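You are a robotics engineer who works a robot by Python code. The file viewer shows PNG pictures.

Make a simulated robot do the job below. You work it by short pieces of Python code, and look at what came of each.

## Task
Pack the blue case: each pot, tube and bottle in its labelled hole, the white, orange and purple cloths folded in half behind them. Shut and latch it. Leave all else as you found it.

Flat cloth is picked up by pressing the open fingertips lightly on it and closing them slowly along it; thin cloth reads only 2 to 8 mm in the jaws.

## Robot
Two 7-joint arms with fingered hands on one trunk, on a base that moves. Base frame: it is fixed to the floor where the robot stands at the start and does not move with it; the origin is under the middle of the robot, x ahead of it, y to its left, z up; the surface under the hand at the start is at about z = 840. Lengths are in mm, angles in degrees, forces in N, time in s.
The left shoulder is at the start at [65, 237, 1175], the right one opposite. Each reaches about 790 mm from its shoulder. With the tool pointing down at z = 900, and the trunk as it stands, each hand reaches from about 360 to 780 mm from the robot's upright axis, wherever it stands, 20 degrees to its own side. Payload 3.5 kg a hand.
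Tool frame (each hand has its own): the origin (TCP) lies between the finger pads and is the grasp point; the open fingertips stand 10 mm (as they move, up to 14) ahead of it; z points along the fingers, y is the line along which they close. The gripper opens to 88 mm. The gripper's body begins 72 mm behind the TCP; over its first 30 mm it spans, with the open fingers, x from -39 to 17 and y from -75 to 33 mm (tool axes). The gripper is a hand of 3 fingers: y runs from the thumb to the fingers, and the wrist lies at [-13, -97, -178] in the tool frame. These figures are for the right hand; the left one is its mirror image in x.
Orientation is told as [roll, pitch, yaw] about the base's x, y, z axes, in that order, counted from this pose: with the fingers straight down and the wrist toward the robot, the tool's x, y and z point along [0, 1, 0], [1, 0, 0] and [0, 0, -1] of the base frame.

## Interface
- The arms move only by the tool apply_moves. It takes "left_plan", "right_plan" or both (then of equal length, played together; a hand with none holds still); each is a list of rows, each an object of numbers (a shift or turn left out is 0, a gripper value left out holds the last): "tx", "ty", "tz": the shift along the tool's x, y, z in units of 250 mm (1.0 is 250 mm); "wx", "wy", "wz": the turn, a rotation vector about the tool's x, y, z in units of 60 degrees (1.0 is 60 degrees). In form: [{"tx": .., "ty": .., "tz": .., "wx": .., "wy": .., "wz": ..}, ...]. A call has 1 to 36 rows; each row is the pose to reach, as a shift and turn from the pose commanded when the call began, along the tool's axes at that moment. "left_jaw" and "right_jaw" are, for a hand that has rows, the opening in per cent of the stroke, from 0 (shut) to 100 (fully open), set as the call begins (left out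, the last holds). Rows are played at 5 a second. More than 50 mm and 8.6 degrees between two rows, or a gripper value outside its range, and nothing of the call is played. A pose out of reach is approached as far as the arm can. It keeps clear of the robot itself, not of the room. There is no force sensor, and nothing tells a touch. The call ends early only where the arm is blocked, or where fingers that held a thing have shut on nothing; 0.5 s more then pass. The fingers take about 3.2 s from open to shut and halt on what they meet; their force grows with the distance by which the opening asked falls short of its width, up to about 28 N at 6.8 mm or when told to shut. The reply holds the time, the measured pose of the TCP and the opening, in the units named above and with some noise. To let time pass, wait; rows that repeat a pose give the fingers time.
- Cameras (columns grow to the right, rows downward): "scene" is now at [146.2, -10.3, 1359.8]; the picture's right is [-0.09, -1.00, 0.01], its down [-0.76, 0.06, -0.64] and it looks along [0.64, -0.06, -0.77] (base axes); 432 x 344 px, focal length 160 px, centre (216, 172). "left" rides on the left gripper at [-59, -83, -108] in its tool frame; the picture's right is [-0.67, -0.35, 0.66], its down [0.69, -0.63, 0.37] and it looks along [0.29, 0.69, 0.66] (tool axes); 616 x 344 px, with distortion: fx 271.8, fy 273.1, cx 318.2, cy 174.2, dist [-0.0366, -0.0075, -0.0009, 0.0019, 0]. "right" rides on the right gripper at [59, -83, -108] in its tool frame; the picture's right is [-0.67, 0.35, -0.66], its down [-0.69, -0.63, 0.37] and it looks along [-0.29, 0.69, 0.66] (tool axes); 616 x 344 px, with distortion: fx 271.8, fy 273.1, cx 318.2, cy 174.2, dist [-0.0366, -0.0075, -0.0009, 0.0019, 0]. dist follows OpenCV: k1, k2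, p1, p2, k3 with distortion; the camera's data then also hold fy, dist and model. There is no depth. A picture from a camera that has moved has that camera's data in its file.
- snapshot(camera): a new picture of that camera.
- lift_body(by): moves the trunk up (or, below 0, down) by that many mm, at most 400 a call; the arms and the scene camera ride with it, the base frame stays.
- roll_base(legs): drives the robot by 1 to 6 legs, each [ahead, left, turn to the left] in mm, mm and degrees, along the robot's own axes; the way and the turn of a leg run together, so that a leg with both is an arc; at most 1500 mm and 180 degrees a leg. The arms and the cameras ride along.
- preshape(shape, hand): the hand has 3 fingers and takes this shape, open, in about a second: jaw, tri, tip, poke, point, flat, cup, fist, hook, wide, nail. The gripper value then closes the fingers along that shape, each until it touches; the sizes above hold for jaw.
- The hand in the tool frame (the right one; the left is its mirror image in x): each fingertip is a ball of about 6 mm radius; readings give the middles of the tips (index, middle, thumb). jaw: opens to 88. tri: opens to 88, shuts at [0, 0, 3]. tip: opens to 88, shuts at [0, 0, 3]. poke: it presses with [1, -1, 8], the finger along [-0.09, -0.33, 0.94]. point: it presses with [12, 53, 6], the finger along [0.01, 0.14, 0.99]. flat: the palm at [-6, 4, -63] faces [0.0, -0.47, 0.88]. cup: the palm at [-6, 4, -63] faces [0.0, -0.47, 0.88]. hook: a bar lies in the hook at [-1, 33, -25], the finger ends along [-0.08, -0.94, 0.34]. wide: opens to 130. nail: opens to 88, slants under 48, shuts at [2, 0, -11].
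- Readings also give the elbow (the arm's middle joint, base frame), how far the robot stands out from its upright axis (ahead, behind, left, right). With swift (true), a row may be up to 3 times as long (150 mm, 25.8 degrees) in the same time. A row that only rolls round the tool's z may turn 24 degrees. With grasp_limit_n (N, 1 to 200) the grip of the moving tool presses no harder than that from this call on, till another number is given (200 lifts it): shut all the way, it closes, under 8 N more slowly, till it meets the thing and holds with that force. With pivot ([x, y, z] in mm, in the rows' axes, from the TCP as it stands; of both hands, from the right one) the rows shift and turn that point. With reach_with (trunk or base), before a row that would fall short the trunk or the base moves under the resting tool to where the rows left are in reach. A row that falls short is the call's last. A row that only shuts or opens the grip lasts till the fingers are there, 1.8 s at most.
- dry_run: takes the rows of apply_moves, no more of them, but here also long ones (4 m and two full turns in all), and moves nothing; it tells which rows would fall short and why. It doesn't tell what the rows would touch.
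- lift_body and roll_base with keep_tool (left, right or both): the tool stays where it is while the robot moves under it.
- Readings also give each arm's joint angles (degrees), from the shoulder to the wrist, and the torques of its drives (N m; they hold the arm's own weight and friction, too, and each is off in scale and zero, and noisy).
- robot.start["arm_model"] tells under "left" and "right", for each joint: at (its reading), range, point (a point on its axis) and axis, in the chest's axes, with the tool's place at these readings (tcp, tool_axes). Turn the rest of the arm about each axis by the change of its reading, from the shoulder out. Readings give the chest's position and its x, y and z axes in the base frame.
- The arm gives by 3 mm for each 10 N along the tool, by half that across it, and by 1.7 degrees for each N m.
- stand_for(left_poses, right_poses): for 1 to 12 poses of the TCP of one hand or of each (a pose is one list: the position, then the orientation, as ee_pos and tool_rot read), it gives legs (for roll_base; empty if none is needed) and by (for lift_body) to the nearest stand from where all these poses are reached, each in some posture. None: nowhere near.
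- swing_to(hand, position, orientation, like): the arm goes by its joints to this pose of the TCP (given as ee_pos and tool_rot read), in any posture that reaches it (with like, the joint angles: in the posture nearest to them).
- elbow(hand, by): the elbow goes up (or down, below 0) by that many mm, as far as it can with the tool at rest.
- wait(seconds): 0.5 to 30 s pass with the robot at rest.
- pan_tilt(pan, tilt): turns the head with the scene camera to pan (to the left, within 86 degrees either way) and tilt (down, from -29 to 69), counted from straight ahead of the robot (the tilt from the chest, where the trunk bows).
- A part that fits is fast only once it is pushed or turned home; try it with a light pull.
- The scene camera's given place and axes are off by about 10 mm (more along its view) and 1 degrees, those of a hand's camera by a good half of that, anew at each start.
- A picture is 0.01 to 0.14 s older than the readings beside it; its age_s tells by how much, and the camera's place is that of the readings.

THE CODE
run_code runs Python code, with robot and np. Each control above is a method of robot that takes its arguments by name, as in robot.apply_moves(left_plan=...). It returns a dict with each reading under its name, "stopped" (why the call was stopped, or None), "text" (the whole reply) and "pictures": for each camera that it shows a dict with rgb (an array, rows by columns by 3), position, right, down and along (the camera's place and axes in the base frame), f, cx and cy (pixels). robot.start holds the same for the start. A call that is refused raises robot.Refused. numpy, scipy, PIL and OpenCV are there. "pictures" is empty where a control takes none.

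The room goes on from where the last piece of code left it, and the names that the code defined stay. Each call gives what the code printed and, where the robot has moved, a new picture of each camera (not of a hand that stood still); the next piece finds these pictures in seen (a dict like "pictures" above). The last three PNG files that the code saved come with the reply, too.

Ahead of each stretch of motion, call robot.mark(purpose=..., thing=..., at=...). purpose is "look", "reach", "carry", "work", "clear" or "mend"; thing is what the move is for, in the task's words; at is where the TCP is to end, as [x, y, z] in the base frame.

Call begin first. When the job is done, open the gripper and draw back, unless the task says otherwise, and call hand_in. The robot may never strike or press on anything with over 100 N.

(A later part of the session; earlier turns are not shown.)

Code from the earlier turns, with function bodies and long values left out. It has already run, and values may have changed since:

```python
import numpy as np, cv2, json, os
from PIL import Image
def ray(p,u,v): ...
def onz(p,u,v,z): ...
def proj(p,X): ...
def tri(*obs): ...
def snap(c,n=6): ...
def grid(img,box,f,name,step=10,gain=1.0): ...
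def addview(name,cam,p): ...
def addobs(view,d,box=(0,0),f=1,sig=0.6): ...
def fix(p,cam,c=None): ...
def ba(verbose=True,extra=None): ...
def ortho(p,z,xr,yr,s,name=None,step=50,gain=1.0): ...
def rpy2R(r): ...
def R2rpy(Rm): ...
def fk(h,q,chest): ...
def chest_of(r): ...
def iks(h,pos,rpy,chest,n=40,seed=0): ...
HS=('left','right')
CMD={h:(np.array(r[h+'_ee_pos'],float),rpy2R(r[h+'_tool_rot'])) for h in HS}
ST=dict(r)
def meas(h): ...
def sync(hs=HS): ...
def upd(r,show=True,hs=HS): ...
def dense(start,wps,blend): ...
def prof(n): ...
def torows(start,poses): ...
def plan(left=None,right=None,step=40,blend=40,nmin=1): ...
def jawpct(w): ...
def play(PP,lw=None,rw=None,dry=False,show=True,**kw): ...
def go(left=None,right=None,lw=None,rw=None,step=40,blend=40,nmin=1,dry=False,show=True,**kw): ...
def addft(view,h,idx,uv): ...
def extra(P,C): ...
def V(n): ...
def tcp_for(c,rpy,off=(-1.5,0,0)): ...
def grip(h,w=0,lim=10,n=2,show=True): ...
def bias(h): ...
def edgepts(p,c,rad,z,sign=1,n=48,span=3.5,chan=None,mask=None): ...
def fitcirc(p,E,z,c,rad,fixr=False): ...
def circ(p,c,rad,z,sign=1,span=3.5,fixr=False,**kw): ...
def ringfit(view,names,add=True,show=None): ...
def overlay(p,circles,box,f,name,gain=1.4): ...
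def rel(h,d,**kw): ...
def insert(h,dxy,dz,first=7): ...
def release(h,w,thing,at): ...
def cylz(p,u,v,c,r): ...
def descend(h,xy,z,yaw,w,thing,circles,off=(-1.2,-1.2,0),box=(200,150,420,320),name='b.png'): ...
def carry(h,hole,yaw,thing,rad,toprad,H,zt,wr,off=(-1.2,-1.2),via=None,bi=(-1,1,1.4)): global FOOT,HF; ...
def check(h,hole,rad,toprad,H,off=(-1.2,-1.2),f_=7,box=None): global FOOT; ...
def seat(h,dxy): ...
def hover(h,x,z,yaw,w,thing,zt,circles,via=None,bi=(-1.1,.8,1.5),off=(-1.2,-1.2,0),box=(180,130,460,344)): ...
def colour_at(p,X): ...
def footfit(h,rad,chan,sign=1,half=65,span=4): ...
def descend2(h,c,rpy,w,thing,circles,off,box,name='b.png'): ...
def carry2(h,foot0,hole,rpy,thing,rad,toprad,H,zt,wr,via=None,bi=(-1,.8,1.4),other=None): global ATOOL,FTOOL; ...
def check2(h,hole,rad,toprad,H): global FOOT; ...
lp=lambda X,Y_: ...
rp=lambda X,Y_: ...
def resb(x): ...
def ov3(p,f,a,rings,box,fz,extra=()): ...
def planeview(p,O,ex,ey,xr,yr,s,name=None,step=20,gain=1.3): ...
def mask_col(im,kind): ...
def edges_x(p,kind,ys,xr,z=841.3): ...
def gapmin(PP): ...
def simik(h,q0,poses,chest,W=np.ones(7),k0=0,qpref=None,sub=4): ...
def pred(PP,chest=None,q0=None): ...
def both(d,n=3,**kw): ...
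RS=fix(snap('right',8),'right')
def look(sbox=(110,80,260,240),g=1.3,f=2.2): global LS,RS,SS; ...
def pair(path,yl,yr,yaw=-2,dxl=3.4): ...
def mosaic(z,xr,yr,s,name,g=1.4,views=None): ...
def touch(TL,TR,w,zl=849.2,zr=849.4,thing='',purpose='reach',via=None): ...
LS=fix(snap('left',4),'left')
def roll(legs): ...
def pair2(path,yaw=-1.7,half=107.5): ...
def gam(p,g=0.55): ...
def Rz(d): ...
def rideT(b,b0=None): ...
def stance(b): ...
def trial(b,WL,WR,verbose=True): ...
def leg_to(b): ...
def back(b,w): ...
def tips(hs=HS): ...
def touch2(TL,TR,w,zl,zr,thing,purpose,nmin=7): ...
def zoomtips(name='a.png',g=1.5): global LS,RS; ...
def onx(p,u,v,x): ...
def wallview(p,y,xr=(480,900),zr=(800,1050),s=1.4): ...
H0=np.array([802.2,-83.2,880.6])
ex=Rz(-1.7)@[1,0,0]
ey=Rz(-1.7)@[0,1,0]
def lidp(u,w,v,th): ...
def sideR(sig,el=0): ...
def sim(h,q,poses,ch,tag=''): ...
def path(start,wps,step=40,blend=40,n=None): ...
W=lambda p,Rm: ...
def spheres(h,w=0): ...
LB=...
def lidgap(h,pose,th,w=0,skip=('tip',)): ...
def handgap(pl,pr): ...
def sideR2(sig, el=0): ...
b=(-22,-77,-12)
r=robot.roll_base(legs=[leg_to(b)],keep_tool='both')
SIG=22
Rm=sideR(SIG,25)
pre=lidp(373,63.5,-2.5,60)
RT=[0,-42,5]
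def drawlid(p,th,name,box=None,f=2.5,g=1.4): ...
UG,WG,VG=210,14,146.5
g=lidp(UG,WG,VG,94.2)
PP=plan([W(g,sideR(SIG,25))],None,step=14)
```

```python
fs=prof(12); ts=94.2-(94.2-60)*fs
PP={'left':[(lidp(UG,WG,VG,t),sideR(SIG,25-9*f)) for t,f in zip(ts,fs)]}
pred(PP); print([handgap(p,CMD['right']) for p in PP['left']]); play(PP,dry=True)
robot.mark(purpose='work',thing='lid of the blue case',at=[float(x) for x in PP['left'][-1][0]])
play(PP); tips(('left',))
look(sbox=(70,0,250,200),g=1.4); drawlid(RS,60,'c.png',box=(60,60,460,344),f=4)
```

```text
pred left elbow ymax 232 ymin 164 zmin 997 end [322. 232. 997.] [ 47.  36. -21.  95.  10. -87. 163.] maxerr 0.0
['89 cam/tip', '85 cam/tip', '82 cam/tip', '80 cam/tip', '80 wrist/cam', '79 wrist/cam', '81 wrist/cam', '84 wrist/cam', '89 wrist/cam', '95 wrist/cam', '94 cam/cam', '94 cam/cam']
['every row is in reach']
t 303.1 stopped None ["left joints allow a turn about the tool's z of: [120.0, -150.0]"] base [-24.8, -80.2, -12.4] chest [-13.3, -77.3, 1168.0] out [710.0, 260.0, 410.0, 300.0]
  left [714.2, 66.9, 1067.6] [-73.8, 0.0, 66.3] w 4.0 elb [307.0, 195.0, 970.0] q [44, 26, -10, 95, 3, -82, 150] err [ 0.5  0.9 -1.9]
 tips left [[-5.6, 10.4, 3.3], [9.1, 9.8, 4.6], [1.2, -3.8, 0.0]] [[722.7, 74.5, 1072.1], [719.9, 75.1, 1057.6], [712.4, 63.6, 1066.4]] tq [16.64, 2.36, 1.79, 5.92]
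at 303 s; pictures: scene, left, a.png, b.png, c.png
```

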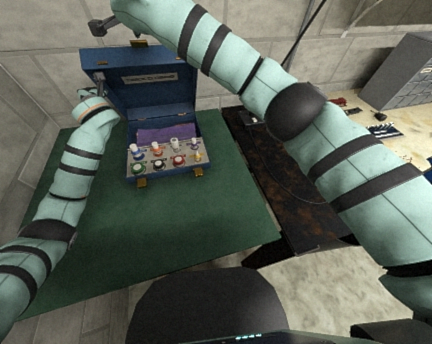

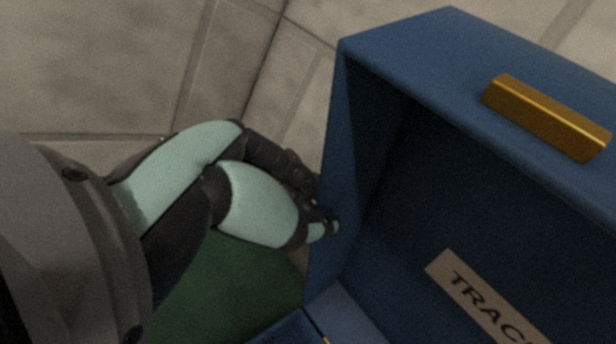

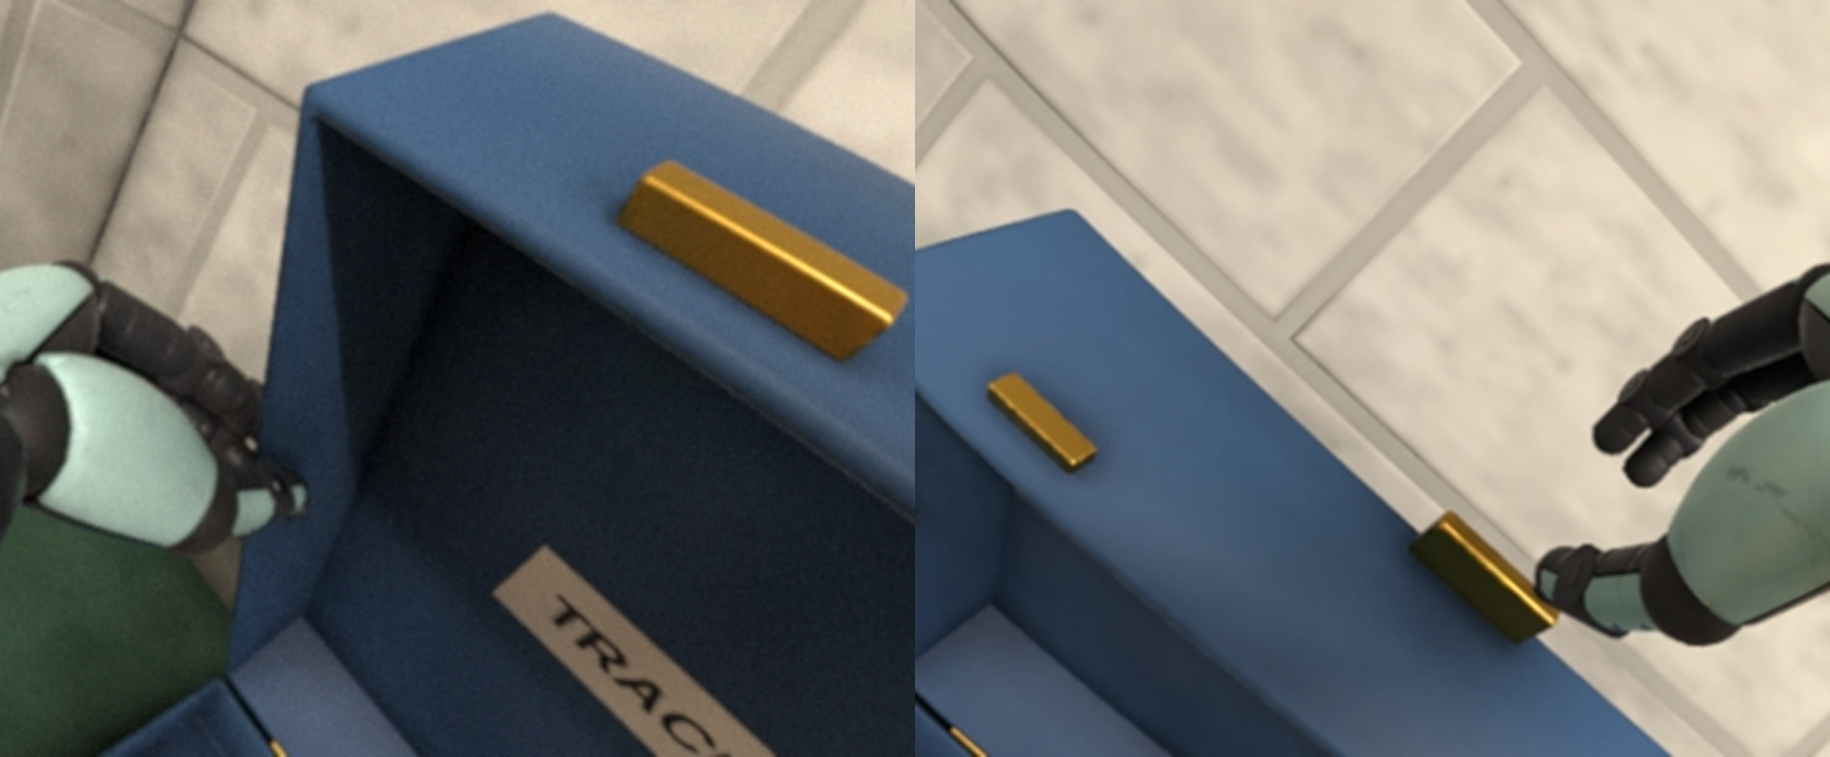

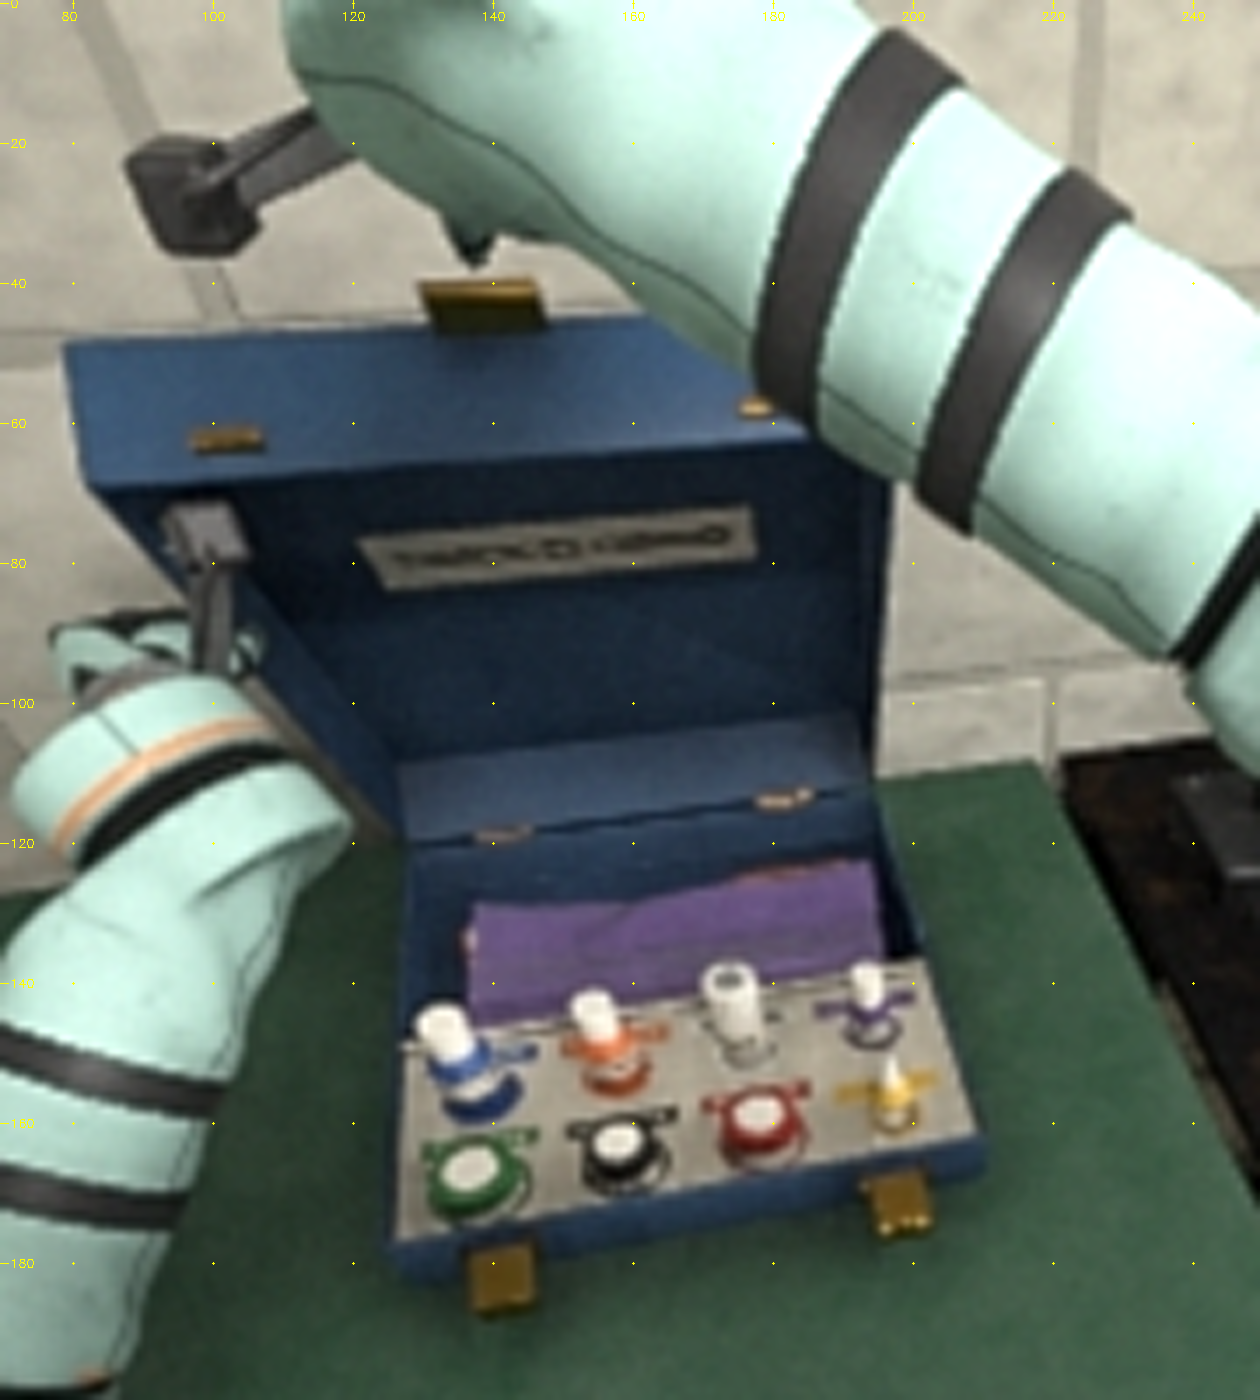

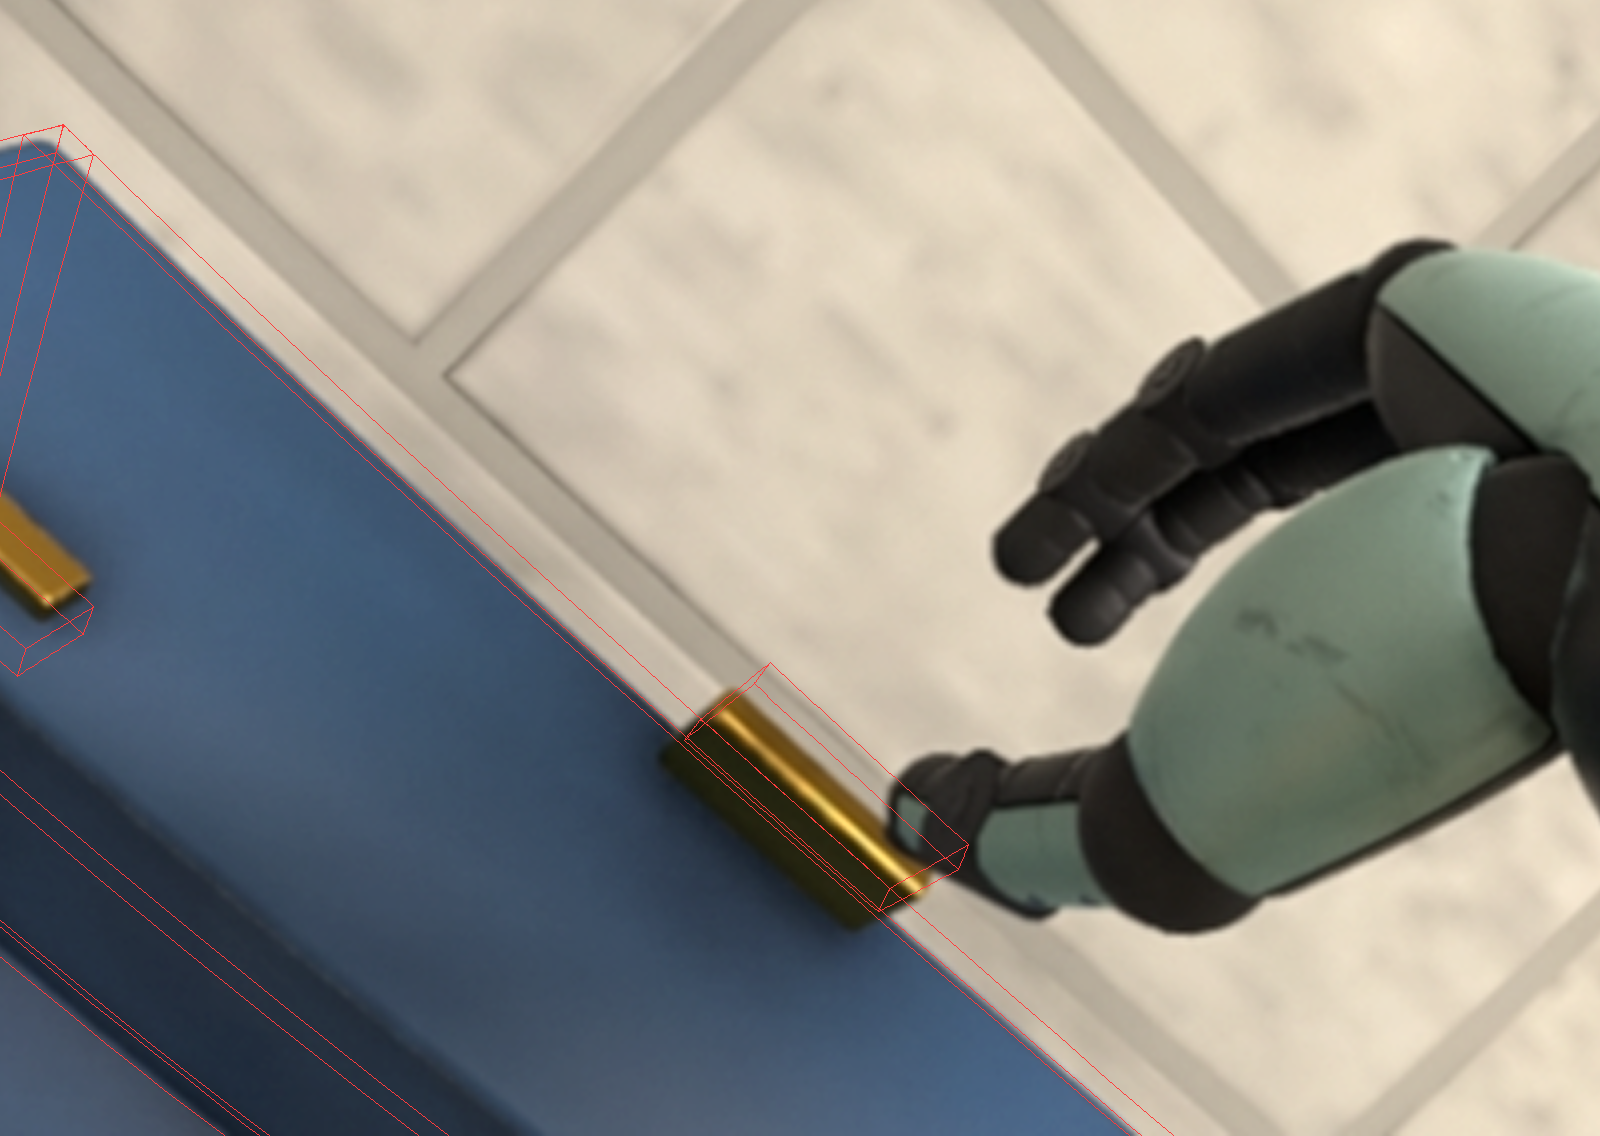

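```python
def tolid(P,th):
    d=P-H0; t=np.radians(th); a=d@ex; return np.round([-a*np.cos(t)+d[2]*np.sin(t),a*np.sin(t)+d[2]*np.cos(t),d@ey],1)
F={'tipL':[(RS,238.7,238),(SS,129.7,41)],'tipR':[(RS,289.5,283),(SS,146,40.3)],'baseL':[(RS,225.5,249.5),(SS,131.5,47.3)],'baseR':[(RS,274,292),(SS,147.7,46.5)],
'outL':[(RS,71,95),(LS,449,6),(SS,78.7,48.7)],'rimL':[(LS,339,40),(SS,81.7,68.7)],'catchL tipL':[(RS,34,176),(LS,493,81),(SS,96.5,63)],'catchL tipR':[(RS,72,210),(LS,603,146),(SS,107,62.5)]}
for n,v in F.items():
    P,e=tri(*v); print(n,P,e,tolid(P,60))
# with the known side planes of the tab
for n,(u,v_,vv) in dict(tipL=(238.7,238,17.5),tipLback=(243.7,232.5,17.5),baseL=(225.5,249.5,17.5),tipR=(289.5,283,-22.5),baseR=(274,292,-22.5)).items():
    d=ray(RS,u,v_); d=d[1] if isinstance(d,tuple) else d; o=np.array(RS['position']); s=(vv-(o-H0)@ey)/(d@ey); print(n,tolid(o+s*d,60))
```

```text
tipL [ 688.1  -60.3 1196. ] [0.0, 0.0] [330.5  58.4  19.5]
tipR [ 683.5 -101.4 1197.2] [0.4, 0.4] [333.3  56.  -21.7]
baseL [ 693.3  -59.8 1181.8] [1.1, 1.1] [315.7  55.7  20.1]
baseR [ 691.6 -101.8 1181.9] [1.1, 1.1] [315.9  55.4 -21.9]
outL [ 707.4   70.6 1182.2] [1.1, 0.8, 1.4] [310.9  64.8 150.9]
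rimL [ 655.7   71.5 1153.9] [0.2, 0.2] [312.2   5.9 150.3]
catchL tipL [ 660.9   33.  1162.7] [0.7, 0.6, 0.6] [316.6  15.8 112. ]
catchL tipR [ 660.8    9.4 1162.5] [0.4, 0.7, 1.1] [316.2  16.2  88.3]
tipL [317.2  68.7  17.5]
tipLback [319.8  72.6  17.5]
baseL [301.7  66.4  17.5]
tipR [332.1  57.4 -22.5]
baseR [316.1  56.6 -22.5]
at 303 s; pictures: none, as the robot has not moved
```

```python
TH=61.1
LB=[((0,313),(0,59),(145,150)),((0,313),(0,59),(-153,-148)),((308,313),(0,59),(-153,150)),((0,5),(0,59),(-153,150)),((0,313),(54,59),(-153,150)),((313,333),(50,56),(-22,20)),((313,319),(8,14),(87,113)),((313,319),(8,14),(-115,-89))]
ch=chest_of(ST)
gT=lidp(327,53,-1,TH); RT=[0,-37,2]
P1=path(CMD['right'],[[*lidp(350,54,-1,TH),*RT],[*gT,*RT]],step=14,blend=10); q=sim('right',ST['right_joint angles'],P1,ch,'take'); print([lidgap('right',p,TH,26,()) for p in P1])
for pe,ye in ((-70,2),(-66,10),(-70,15)):
    fs=prof(16); P2=[(lidp(327,53,-1,TH*(1-f)),rpy2R([0,-37+(pe+37)*f,2+(ye-2)*f])) for f in fs]
    sim('right',q,P2,ch,'lower %d %d'%(pe,ye)); print([lidgap('right',p,TH*(1-f),6) for p,f in zip(P2,fs)][::3], 'wrist',(P2[-1][0]+P2[-1][1]@[-13,-97,-178]).round())
wdir=lidp(0,1,0,TH)-H0
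p0,R0l=CMD['left']
PLk=path(CMD['left'],[W(p0-40*wdir,R0l),W(p0-40*wdir+[-5,95,0],sideR(SIG,28)),[680,190,1030,0,-28,-3]],step=35,blend=25)
q=sim('left',ST['left_joint angles'],PLk,ch,'park'); print([lidgap('left',p,TH,26,()) for p in PLk]); print([lidgap('left',PLk[-1],t,26,()) for t in (60,50,40,30,20,10,0)])
```

```text
take right n 6 elb y -302..-279 zmin 1194 err 0.0 end [295, -279, 1194] q [100, 5, -46, 48, 34, -65, 71] mar 28(j2)
['27tip', '21tip', '14tip', '10tip', '6tip', '2tip']
lower -70 2 right n 16 elb y -372..-290 zmin 953 err 0.0 end [193, -365, 953] q [51, 12, -81, 91, -37, -94, 128] mar 29(j2)
['11f', '10th', '10th', '10th', '9th', '9th'] wrist [275. -94. 903.]
lower -66 10 right n 16 elb y -395..-290 zmin 959 err 0.0 end [191, -393, 959] q [51, 17, -79, 97, -37, -81, 123] mar 29(j2)
['11f', '10th', '10th', '9th', '9th', '9th'] wrist [ 279. -122.  917.]
lower -70 15 right n 16 elb y -406..-291 zmin 956 err 0.0 end [183, -403, 956] q [49, 19, -78, 96, -48, -74, 128] mar 29(j2)
['11f', '10th', '10th', '9th', '9th', '9th'] wrist [ 285. -139.  903.]
park left n 19 elb y 199..374 zmin 946 err 0.0 end [275, 374, 1097] q [41, 71, -24, 98, 48, -59, 66] mar 21(j7)
['7tip', '20tip', '36tip', '59tip', '66cam', '68cam', '70cam', '72cam', '75cam', '79cam', '83cam', '87cam', '92cam', '97cam', '102cam', '107cam', '106f', '104f', '103f']
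['103f', '68cam', '43cam', '42cam', '57cam', '96cam', '137tip']
at 303 s; pictures: none, as the robot has not moved
```

```python
robot.mark(purpose='reach',thing='tab on the lid of the blue case',at=[float(x) for x in gT])
play({'right':P1},rw=25,show=False); 
play({'right':[CMD['right']]},rw=0,grasp_limit_n=12); tips()
for h in HS:
    p,Rm=meas(h); print(h,[tolid(p+Rm@np.array(t),TH).tolist() for t in ST[h+'_fingertips']])
look(sbox=(70,0,250,200),g=1.4)
for park,Rp_ in (([735,150,1045],sideR(SIG,25)),([745,150,1050],sideR(30,35)),([750,165,1040],sideR(40,45))):
    PLk=path(CMD['left'],[W(p0-38*wdir,R0l),W(p0-38*wdir+[0,70,0],R0l),W(np.array(park,float),Rp_)],step=35,blend=25)
    q=sim('left',ST['left_joint angles'],PLk,ch,'park'); print([lidgap('left',p,TH,26,()) for p in PLk]); print([lidgap('left',PLk[-1],t,26,()) for t in (60,50,40,30,20,10,0)])
    PLt=path(PLk[-1],[[680,-30,1010,0,-22,-15],[660,-70,951,0,-20,-15]]); sim('left',q,PLt,ch,'   top'); print([lidgap('left',p,0,0,()) for p in PLt])
```

```text
t 307.3 stopped None ["right joints allow a turn about the tool's z of: [20.0, -50.0]"] base [-24.8, -80.2, -12.4] chest [-13.4, -77.3, 1168.0] out [720.0, 260.0, 410.0, 310.0]
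  right [689.9, -82.3, 1191.9] [-0.2, -37.2, 2.1] w 4.2 elb [291.0, -283.0, 1194.0] q [100, 5, -45, 48, 34, -66, 71] err [-0.7 -1.4 -0.6]
 tips left [[-3.9, 10.2, 3.2], [9.7, 10.2, 4.7], [-1.0, -3.0, 1.9]] [[721.9, 74.0, 1070.7], [719.8, 74.9, 1057.2], [714.7, 62.7, 1068.2]] tq [15.56, 2.63, 2.05, 5.82]
 tips right [[4.0, 5.8, 3.2], [-9.1, 5.4, 3.6], [0.1, -8.7, 1.5]] [[696.3, -78.1, 1192.8], [696.7, -91.2, 1192.3], [683.9, -82.4, 1185.4]] tq [16.41, 5.14, 4.1, 1.5]
left [[207.4, 17.5, 154.7], [196.7, 9.1, 155.6], [208.6, 10.3, 143.2]]
right [[324.6, 58.1, 2.0], [323.8, 58.5, -11.1], [324.0, 43.8, -2.7]]
park left n 7 elb y 198..251 zmin 945 err 0.0 end [309, 246, 986] q [43, 36, -6, 90, 15, -80, 141] mar 20(j7)
['7tip', '15tip', '29tip', '43tip', '42cam', '24cam', '18cam']
['14cam', '9cam', '15wrist', '12wrist', '35wrist', '81wrist', '115tip']
   top left n 16 elb y 223..279 zmin 988 err 0.0 end [358, 223, 1053] q [60, 41, -46, 89, 41, -73, 76] mar 32(j7)
['115flange', '109tip', '100tip', '92tip', '85tip', '81tip', '77tip', '74tip', '71tip', '69tip', '66tip', '63tip', '58tip', '32tip', '11tip', '0tip']
park left n 8 elb y 199..261 zmin 946 err 0.0 end [326, 258, 1017] q [48, 41, -7, 85, 31, -82, 128] mar 20(j7)
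['7tip', '20tip', '33tip', '49tip', '39cam', '21cam', '15cam', '15cam']
['15cam', '15cam', '35wrist', '41wrist', '76wrist', '107tip', '120tip']
   top left n 15 elb y 218..271 zmin 1018 err 0.0 end [354, 218, 1041] q [58, 39, -43, 89, 40, -74, 73] mar 45(j7)
['121tip', '112tip', '102tip', '93tip', '87tip', '82tip', '78tip', '75tip', '71tip', '67tip', '64tip', '58tip', '31tip', '10tip', '0tip']
park left n 10 elb y 199..282 zmin 946 err 0.0 end [333, 277, 1048] q [51, 47, -10, 78, 46, -80, 112] mar 20(j7)
['7tip', '21tip', '34tip', '52tip', '49cam', '38cam', '31cam', '29cam', '32cam', '33cam']
['33cam', '35cam', '62cam', '80wrist', '97tip', '110tip', '121tip']
   top left n 14 elb y 215..278 zmin 1034 err 0.0 end [351, 215, 1034] q [57, 38, -40, 88, 40, -75, 71] mar 53(j4)
['121tip', '110tip', '98tip', '87tip', '79tip', '75tip', '72tip', '69tip', '66tip', '63tip', '56tip', '30tip', '10tip', '0tip']
at 307 s; pictures: scene, right, a.png, b.png
```

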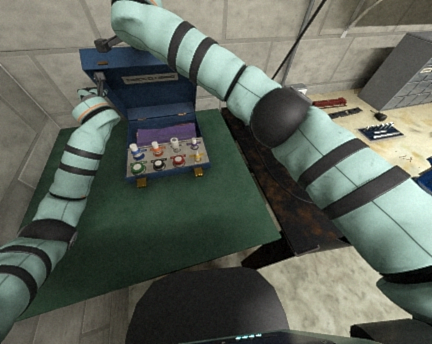

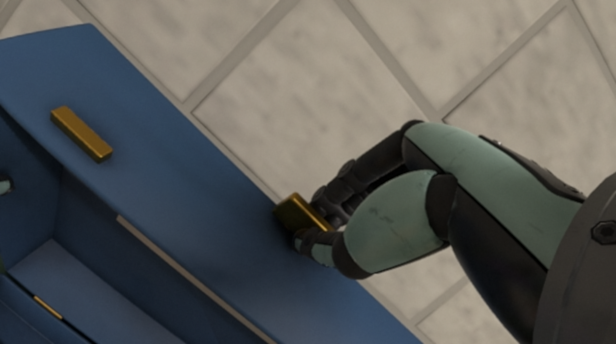

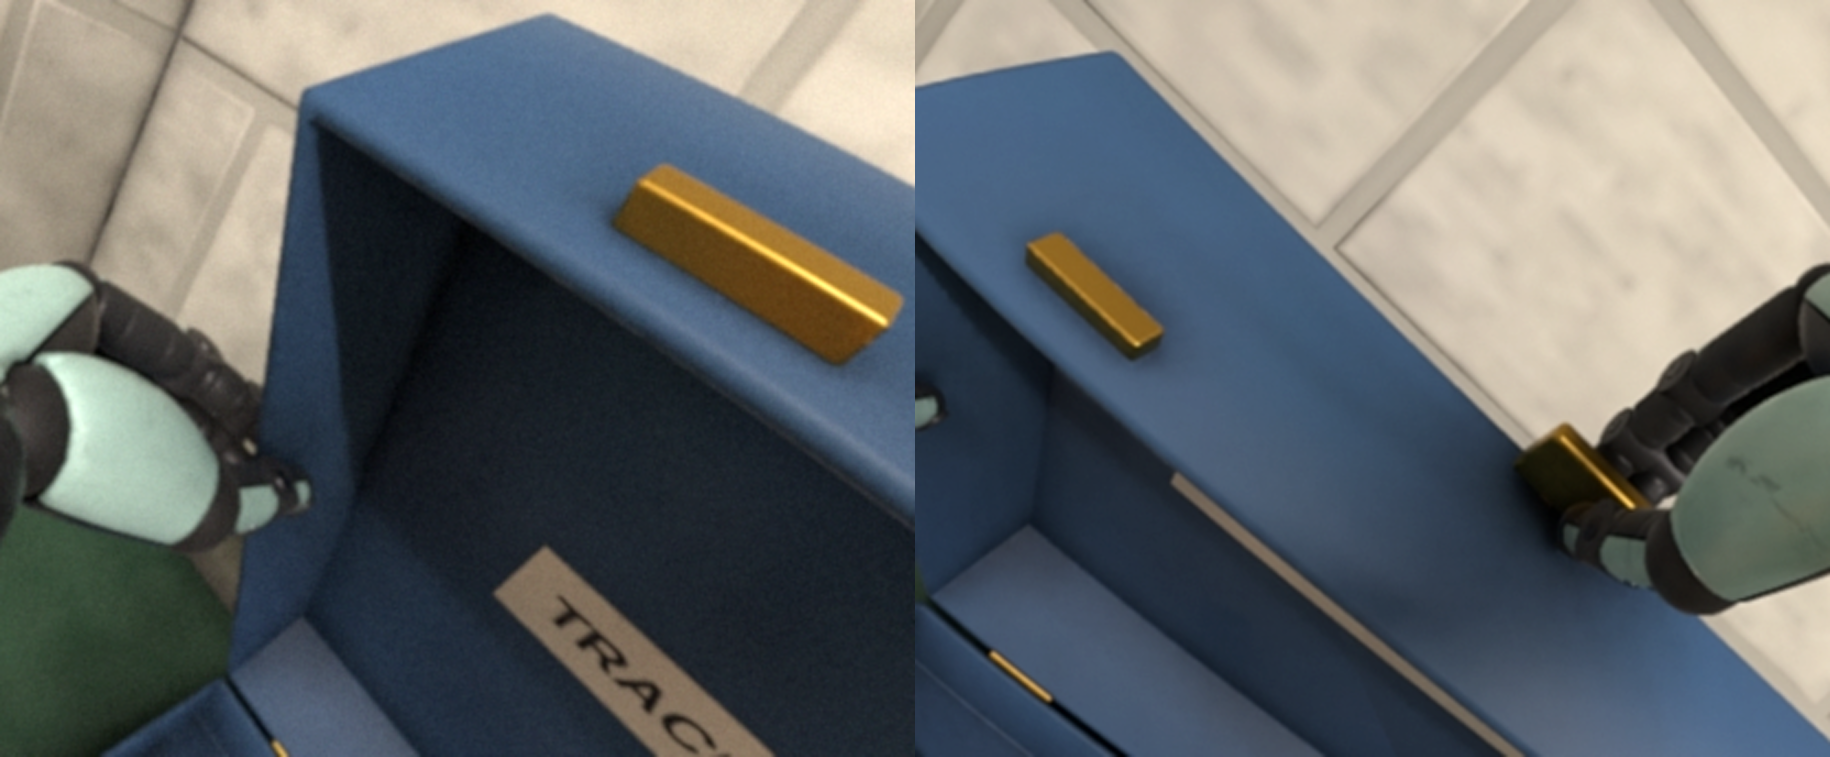

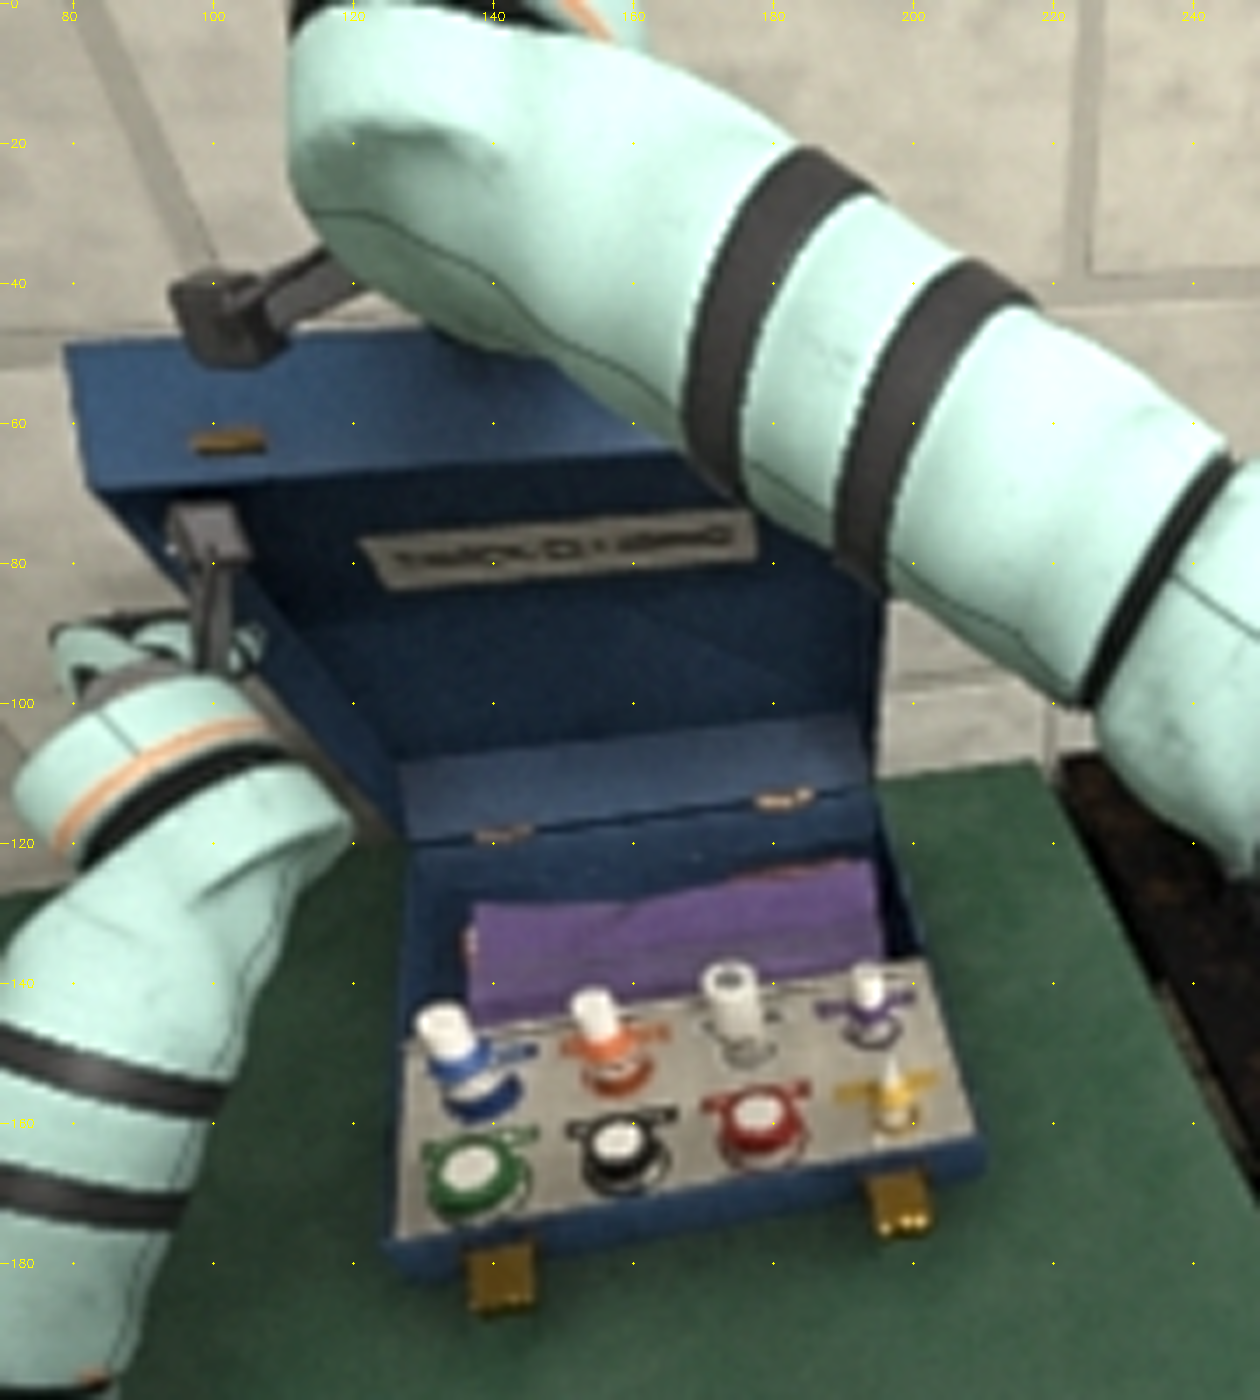

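```python
robot.mark(purpose='clear',thing='lid of the blue case',at=[750.,165.,1040.])
play({'left':[CMD['left']]},lw=24,show=False)
PLk=path(CMD['left'],[W(p0-38*wdir,R0l),W(p0-38*wdir+[0,70,0],R0l),W(np.array([748,165,1040.]),sideR(40,45))],step=35,blend=25)
play({'left':PLk}); tips()
look(sbox=(40,0,250,200),g=1.4)
```

```text
t 311.1 stopped None ["left joints allow a turn about the tool's z of: [50.0, -70.0]"] base [-24.8, -80.2, -12.4] chest [-13.9, -77.9, 1168.3] out [730.0, 260.0, 490.0, 310.0]
  left [748.2, 164.2, 1039.7] [-45.0, -0.1, 48.3] w 25.6 elb [330.0, 272.0, 1049.0] q [51, 47, -9, 78, 46, -80, 111] err [ 0.2 -0.8 -0.3]
 tips left [[-5.0, 18.1, 2.7], [8.9, 18.3, 4.3], [-0.5, -18.0, 1.3]] [[764.3, 174.1, 1041.4], [758.0, 180.0, 1030.4], [737.2, 149.9, 1039.1]] tq [13.04, 7.61, 4.96, 3.44]
 tips right [[4.0, 5.5, 2.9], [-9.1, 5.4, 3.6], [0.1, -8.7, 1.5]] [[695.9, -78.2, 1193.1], [696.7, -91.3, 1192.5], [683.9, -82.5, 1185.6]] tq [17.17, 6.51, 4.48, 1.37]
at 311 s; pictures: scene, left, a.png, b.png
```

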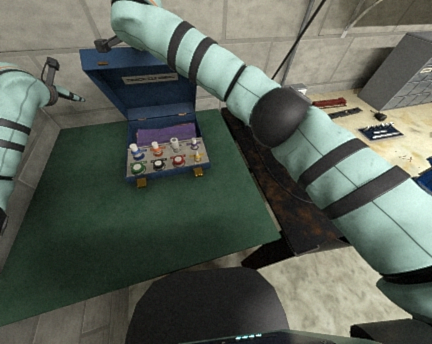

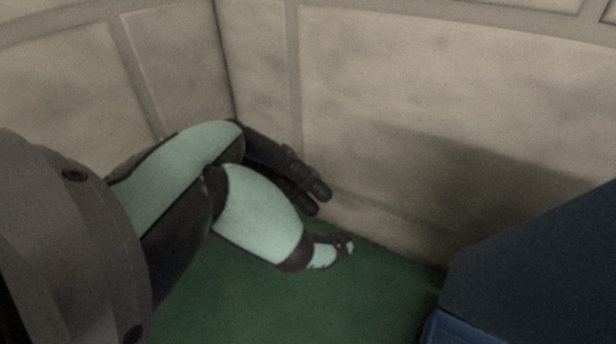

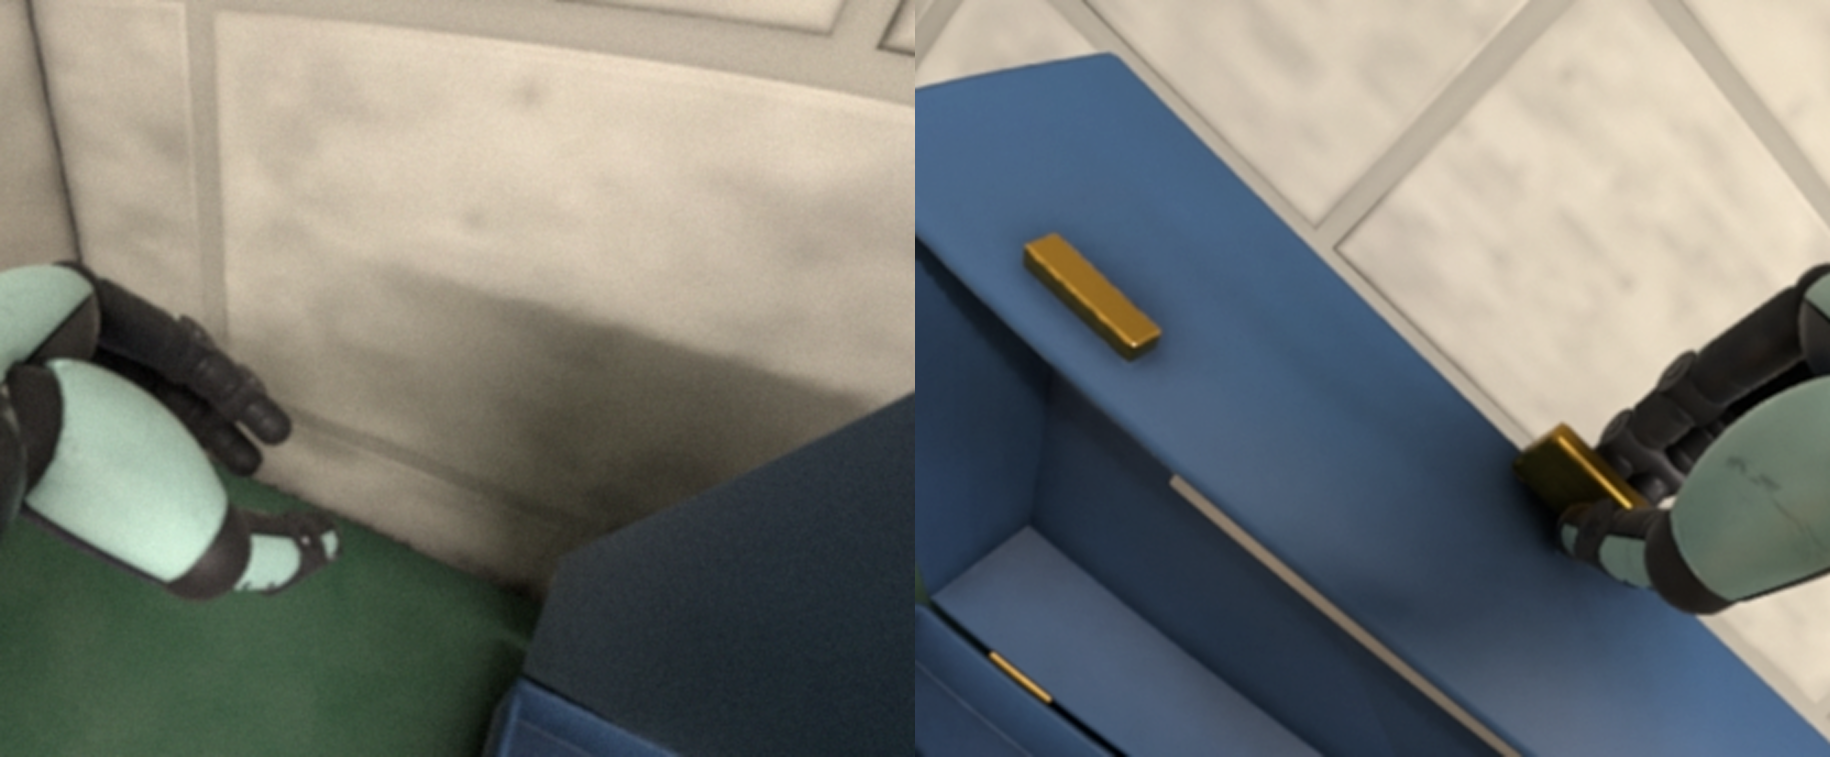

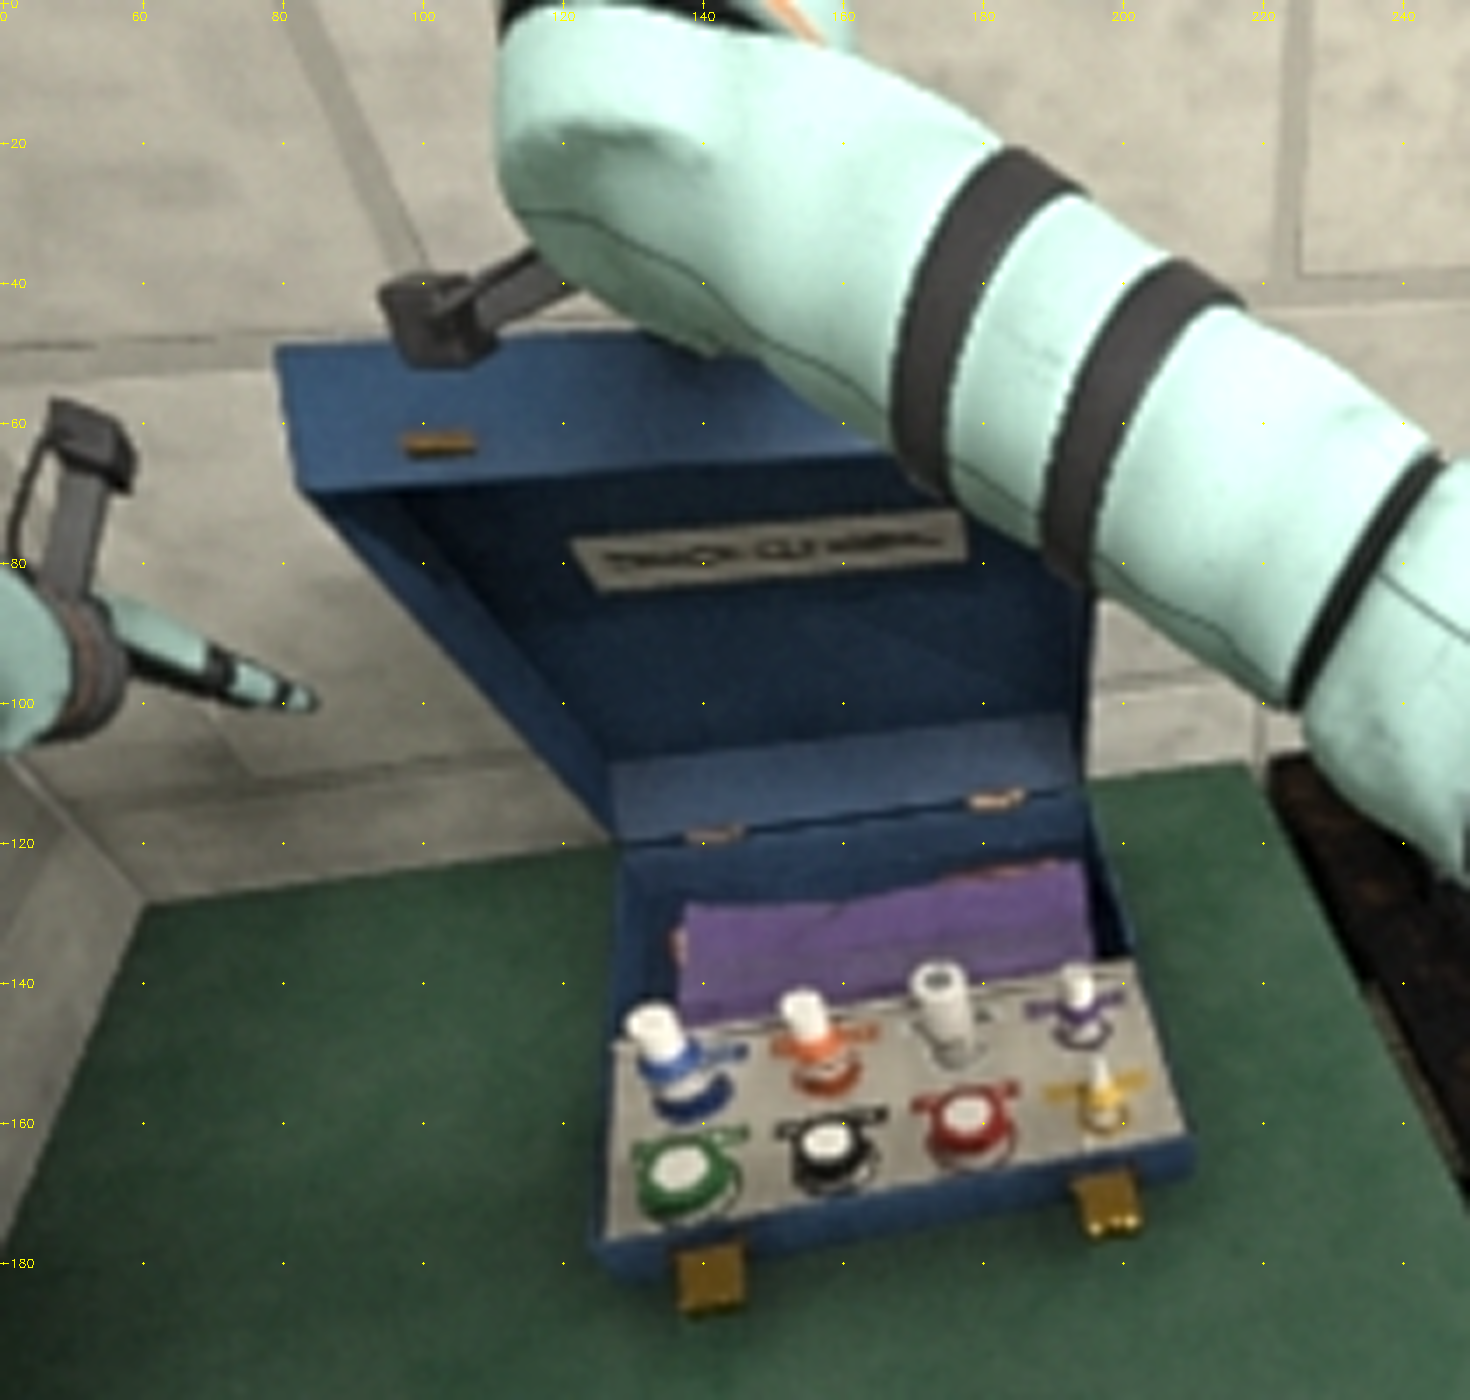

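```python
def tabpose(t): 
    f=1-t/TH; return (lidp(327,53,-1,t),rpy2R([0,-37-30*f,2+6*f]))
ts=TH-(TH-3.5)*prof(18); PP={'right':[tabpose(t) for t in ts]}
pred(PP); play(PP,dry=True); print([handgap(CMD['left'],p) for p in PP['right']][::3])
robot.mark(purpose='work',thing='lid of the blue case',at=[float(x) for x in PP['right'][-1][0]])
play(PP); tips(('right',))
p,Rm=meas('right'); print([tolid(p+Rm@np.array(t),3.5).tolist() for t in ST['right_fingertips']])
look(sbox=(80,80,250,220),g=1.4); drawlid(RS,3.5,'c.png',box=(0,0,460,344),f=3)
```

```text
pred right elbow ymax -287 ymin -389 zmin 963 end [ 196. -388.  963.] [ 52.  16. -77.  99. -33. -84. 119.] maxerr 0.0
['every row is in reach']
['150 wrist/cam', '157 wrist/cam', '182 wrist/cam', '202 wrist/f', '223 wrist/f', '255 wrist/f']
t 315.1 stopped None ["right joints allow a turn about the tool's z of: [50.0, -130.0]"] base [-24.8, -80.2, -12.4] chest [-13.3, -77.2, 1168.5] out [730.0, 260.0, 500.0, 320.0]
  right [479.5, -76.2, 952.7] [-0.1, -65.5, 7.6] w 3.6 elb [197.0, -392.0, 966.1] q [53, 16, -77, 99, -32, -85, 120] err [ 0.3 -1.6 -0.8]
 tips right [[4.0, 5.5, 2.9], [-9.5, 6.0, 3.0], [-0.6, -11.3, 1.8]] [[483.9, -71.6, 956.5], [485.9, -84.9, 956.9], [476.6, -77.2, 941.7]] tq [8.68, 1.03, 4.66, 4.08]
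[[322.6, 56.3, 2.2], [320.2, 56.9, -11.1], [328.8, 41.1, -3.7]]
at 315 s; pictures: scene, right, a.png, b.png, c.png
```

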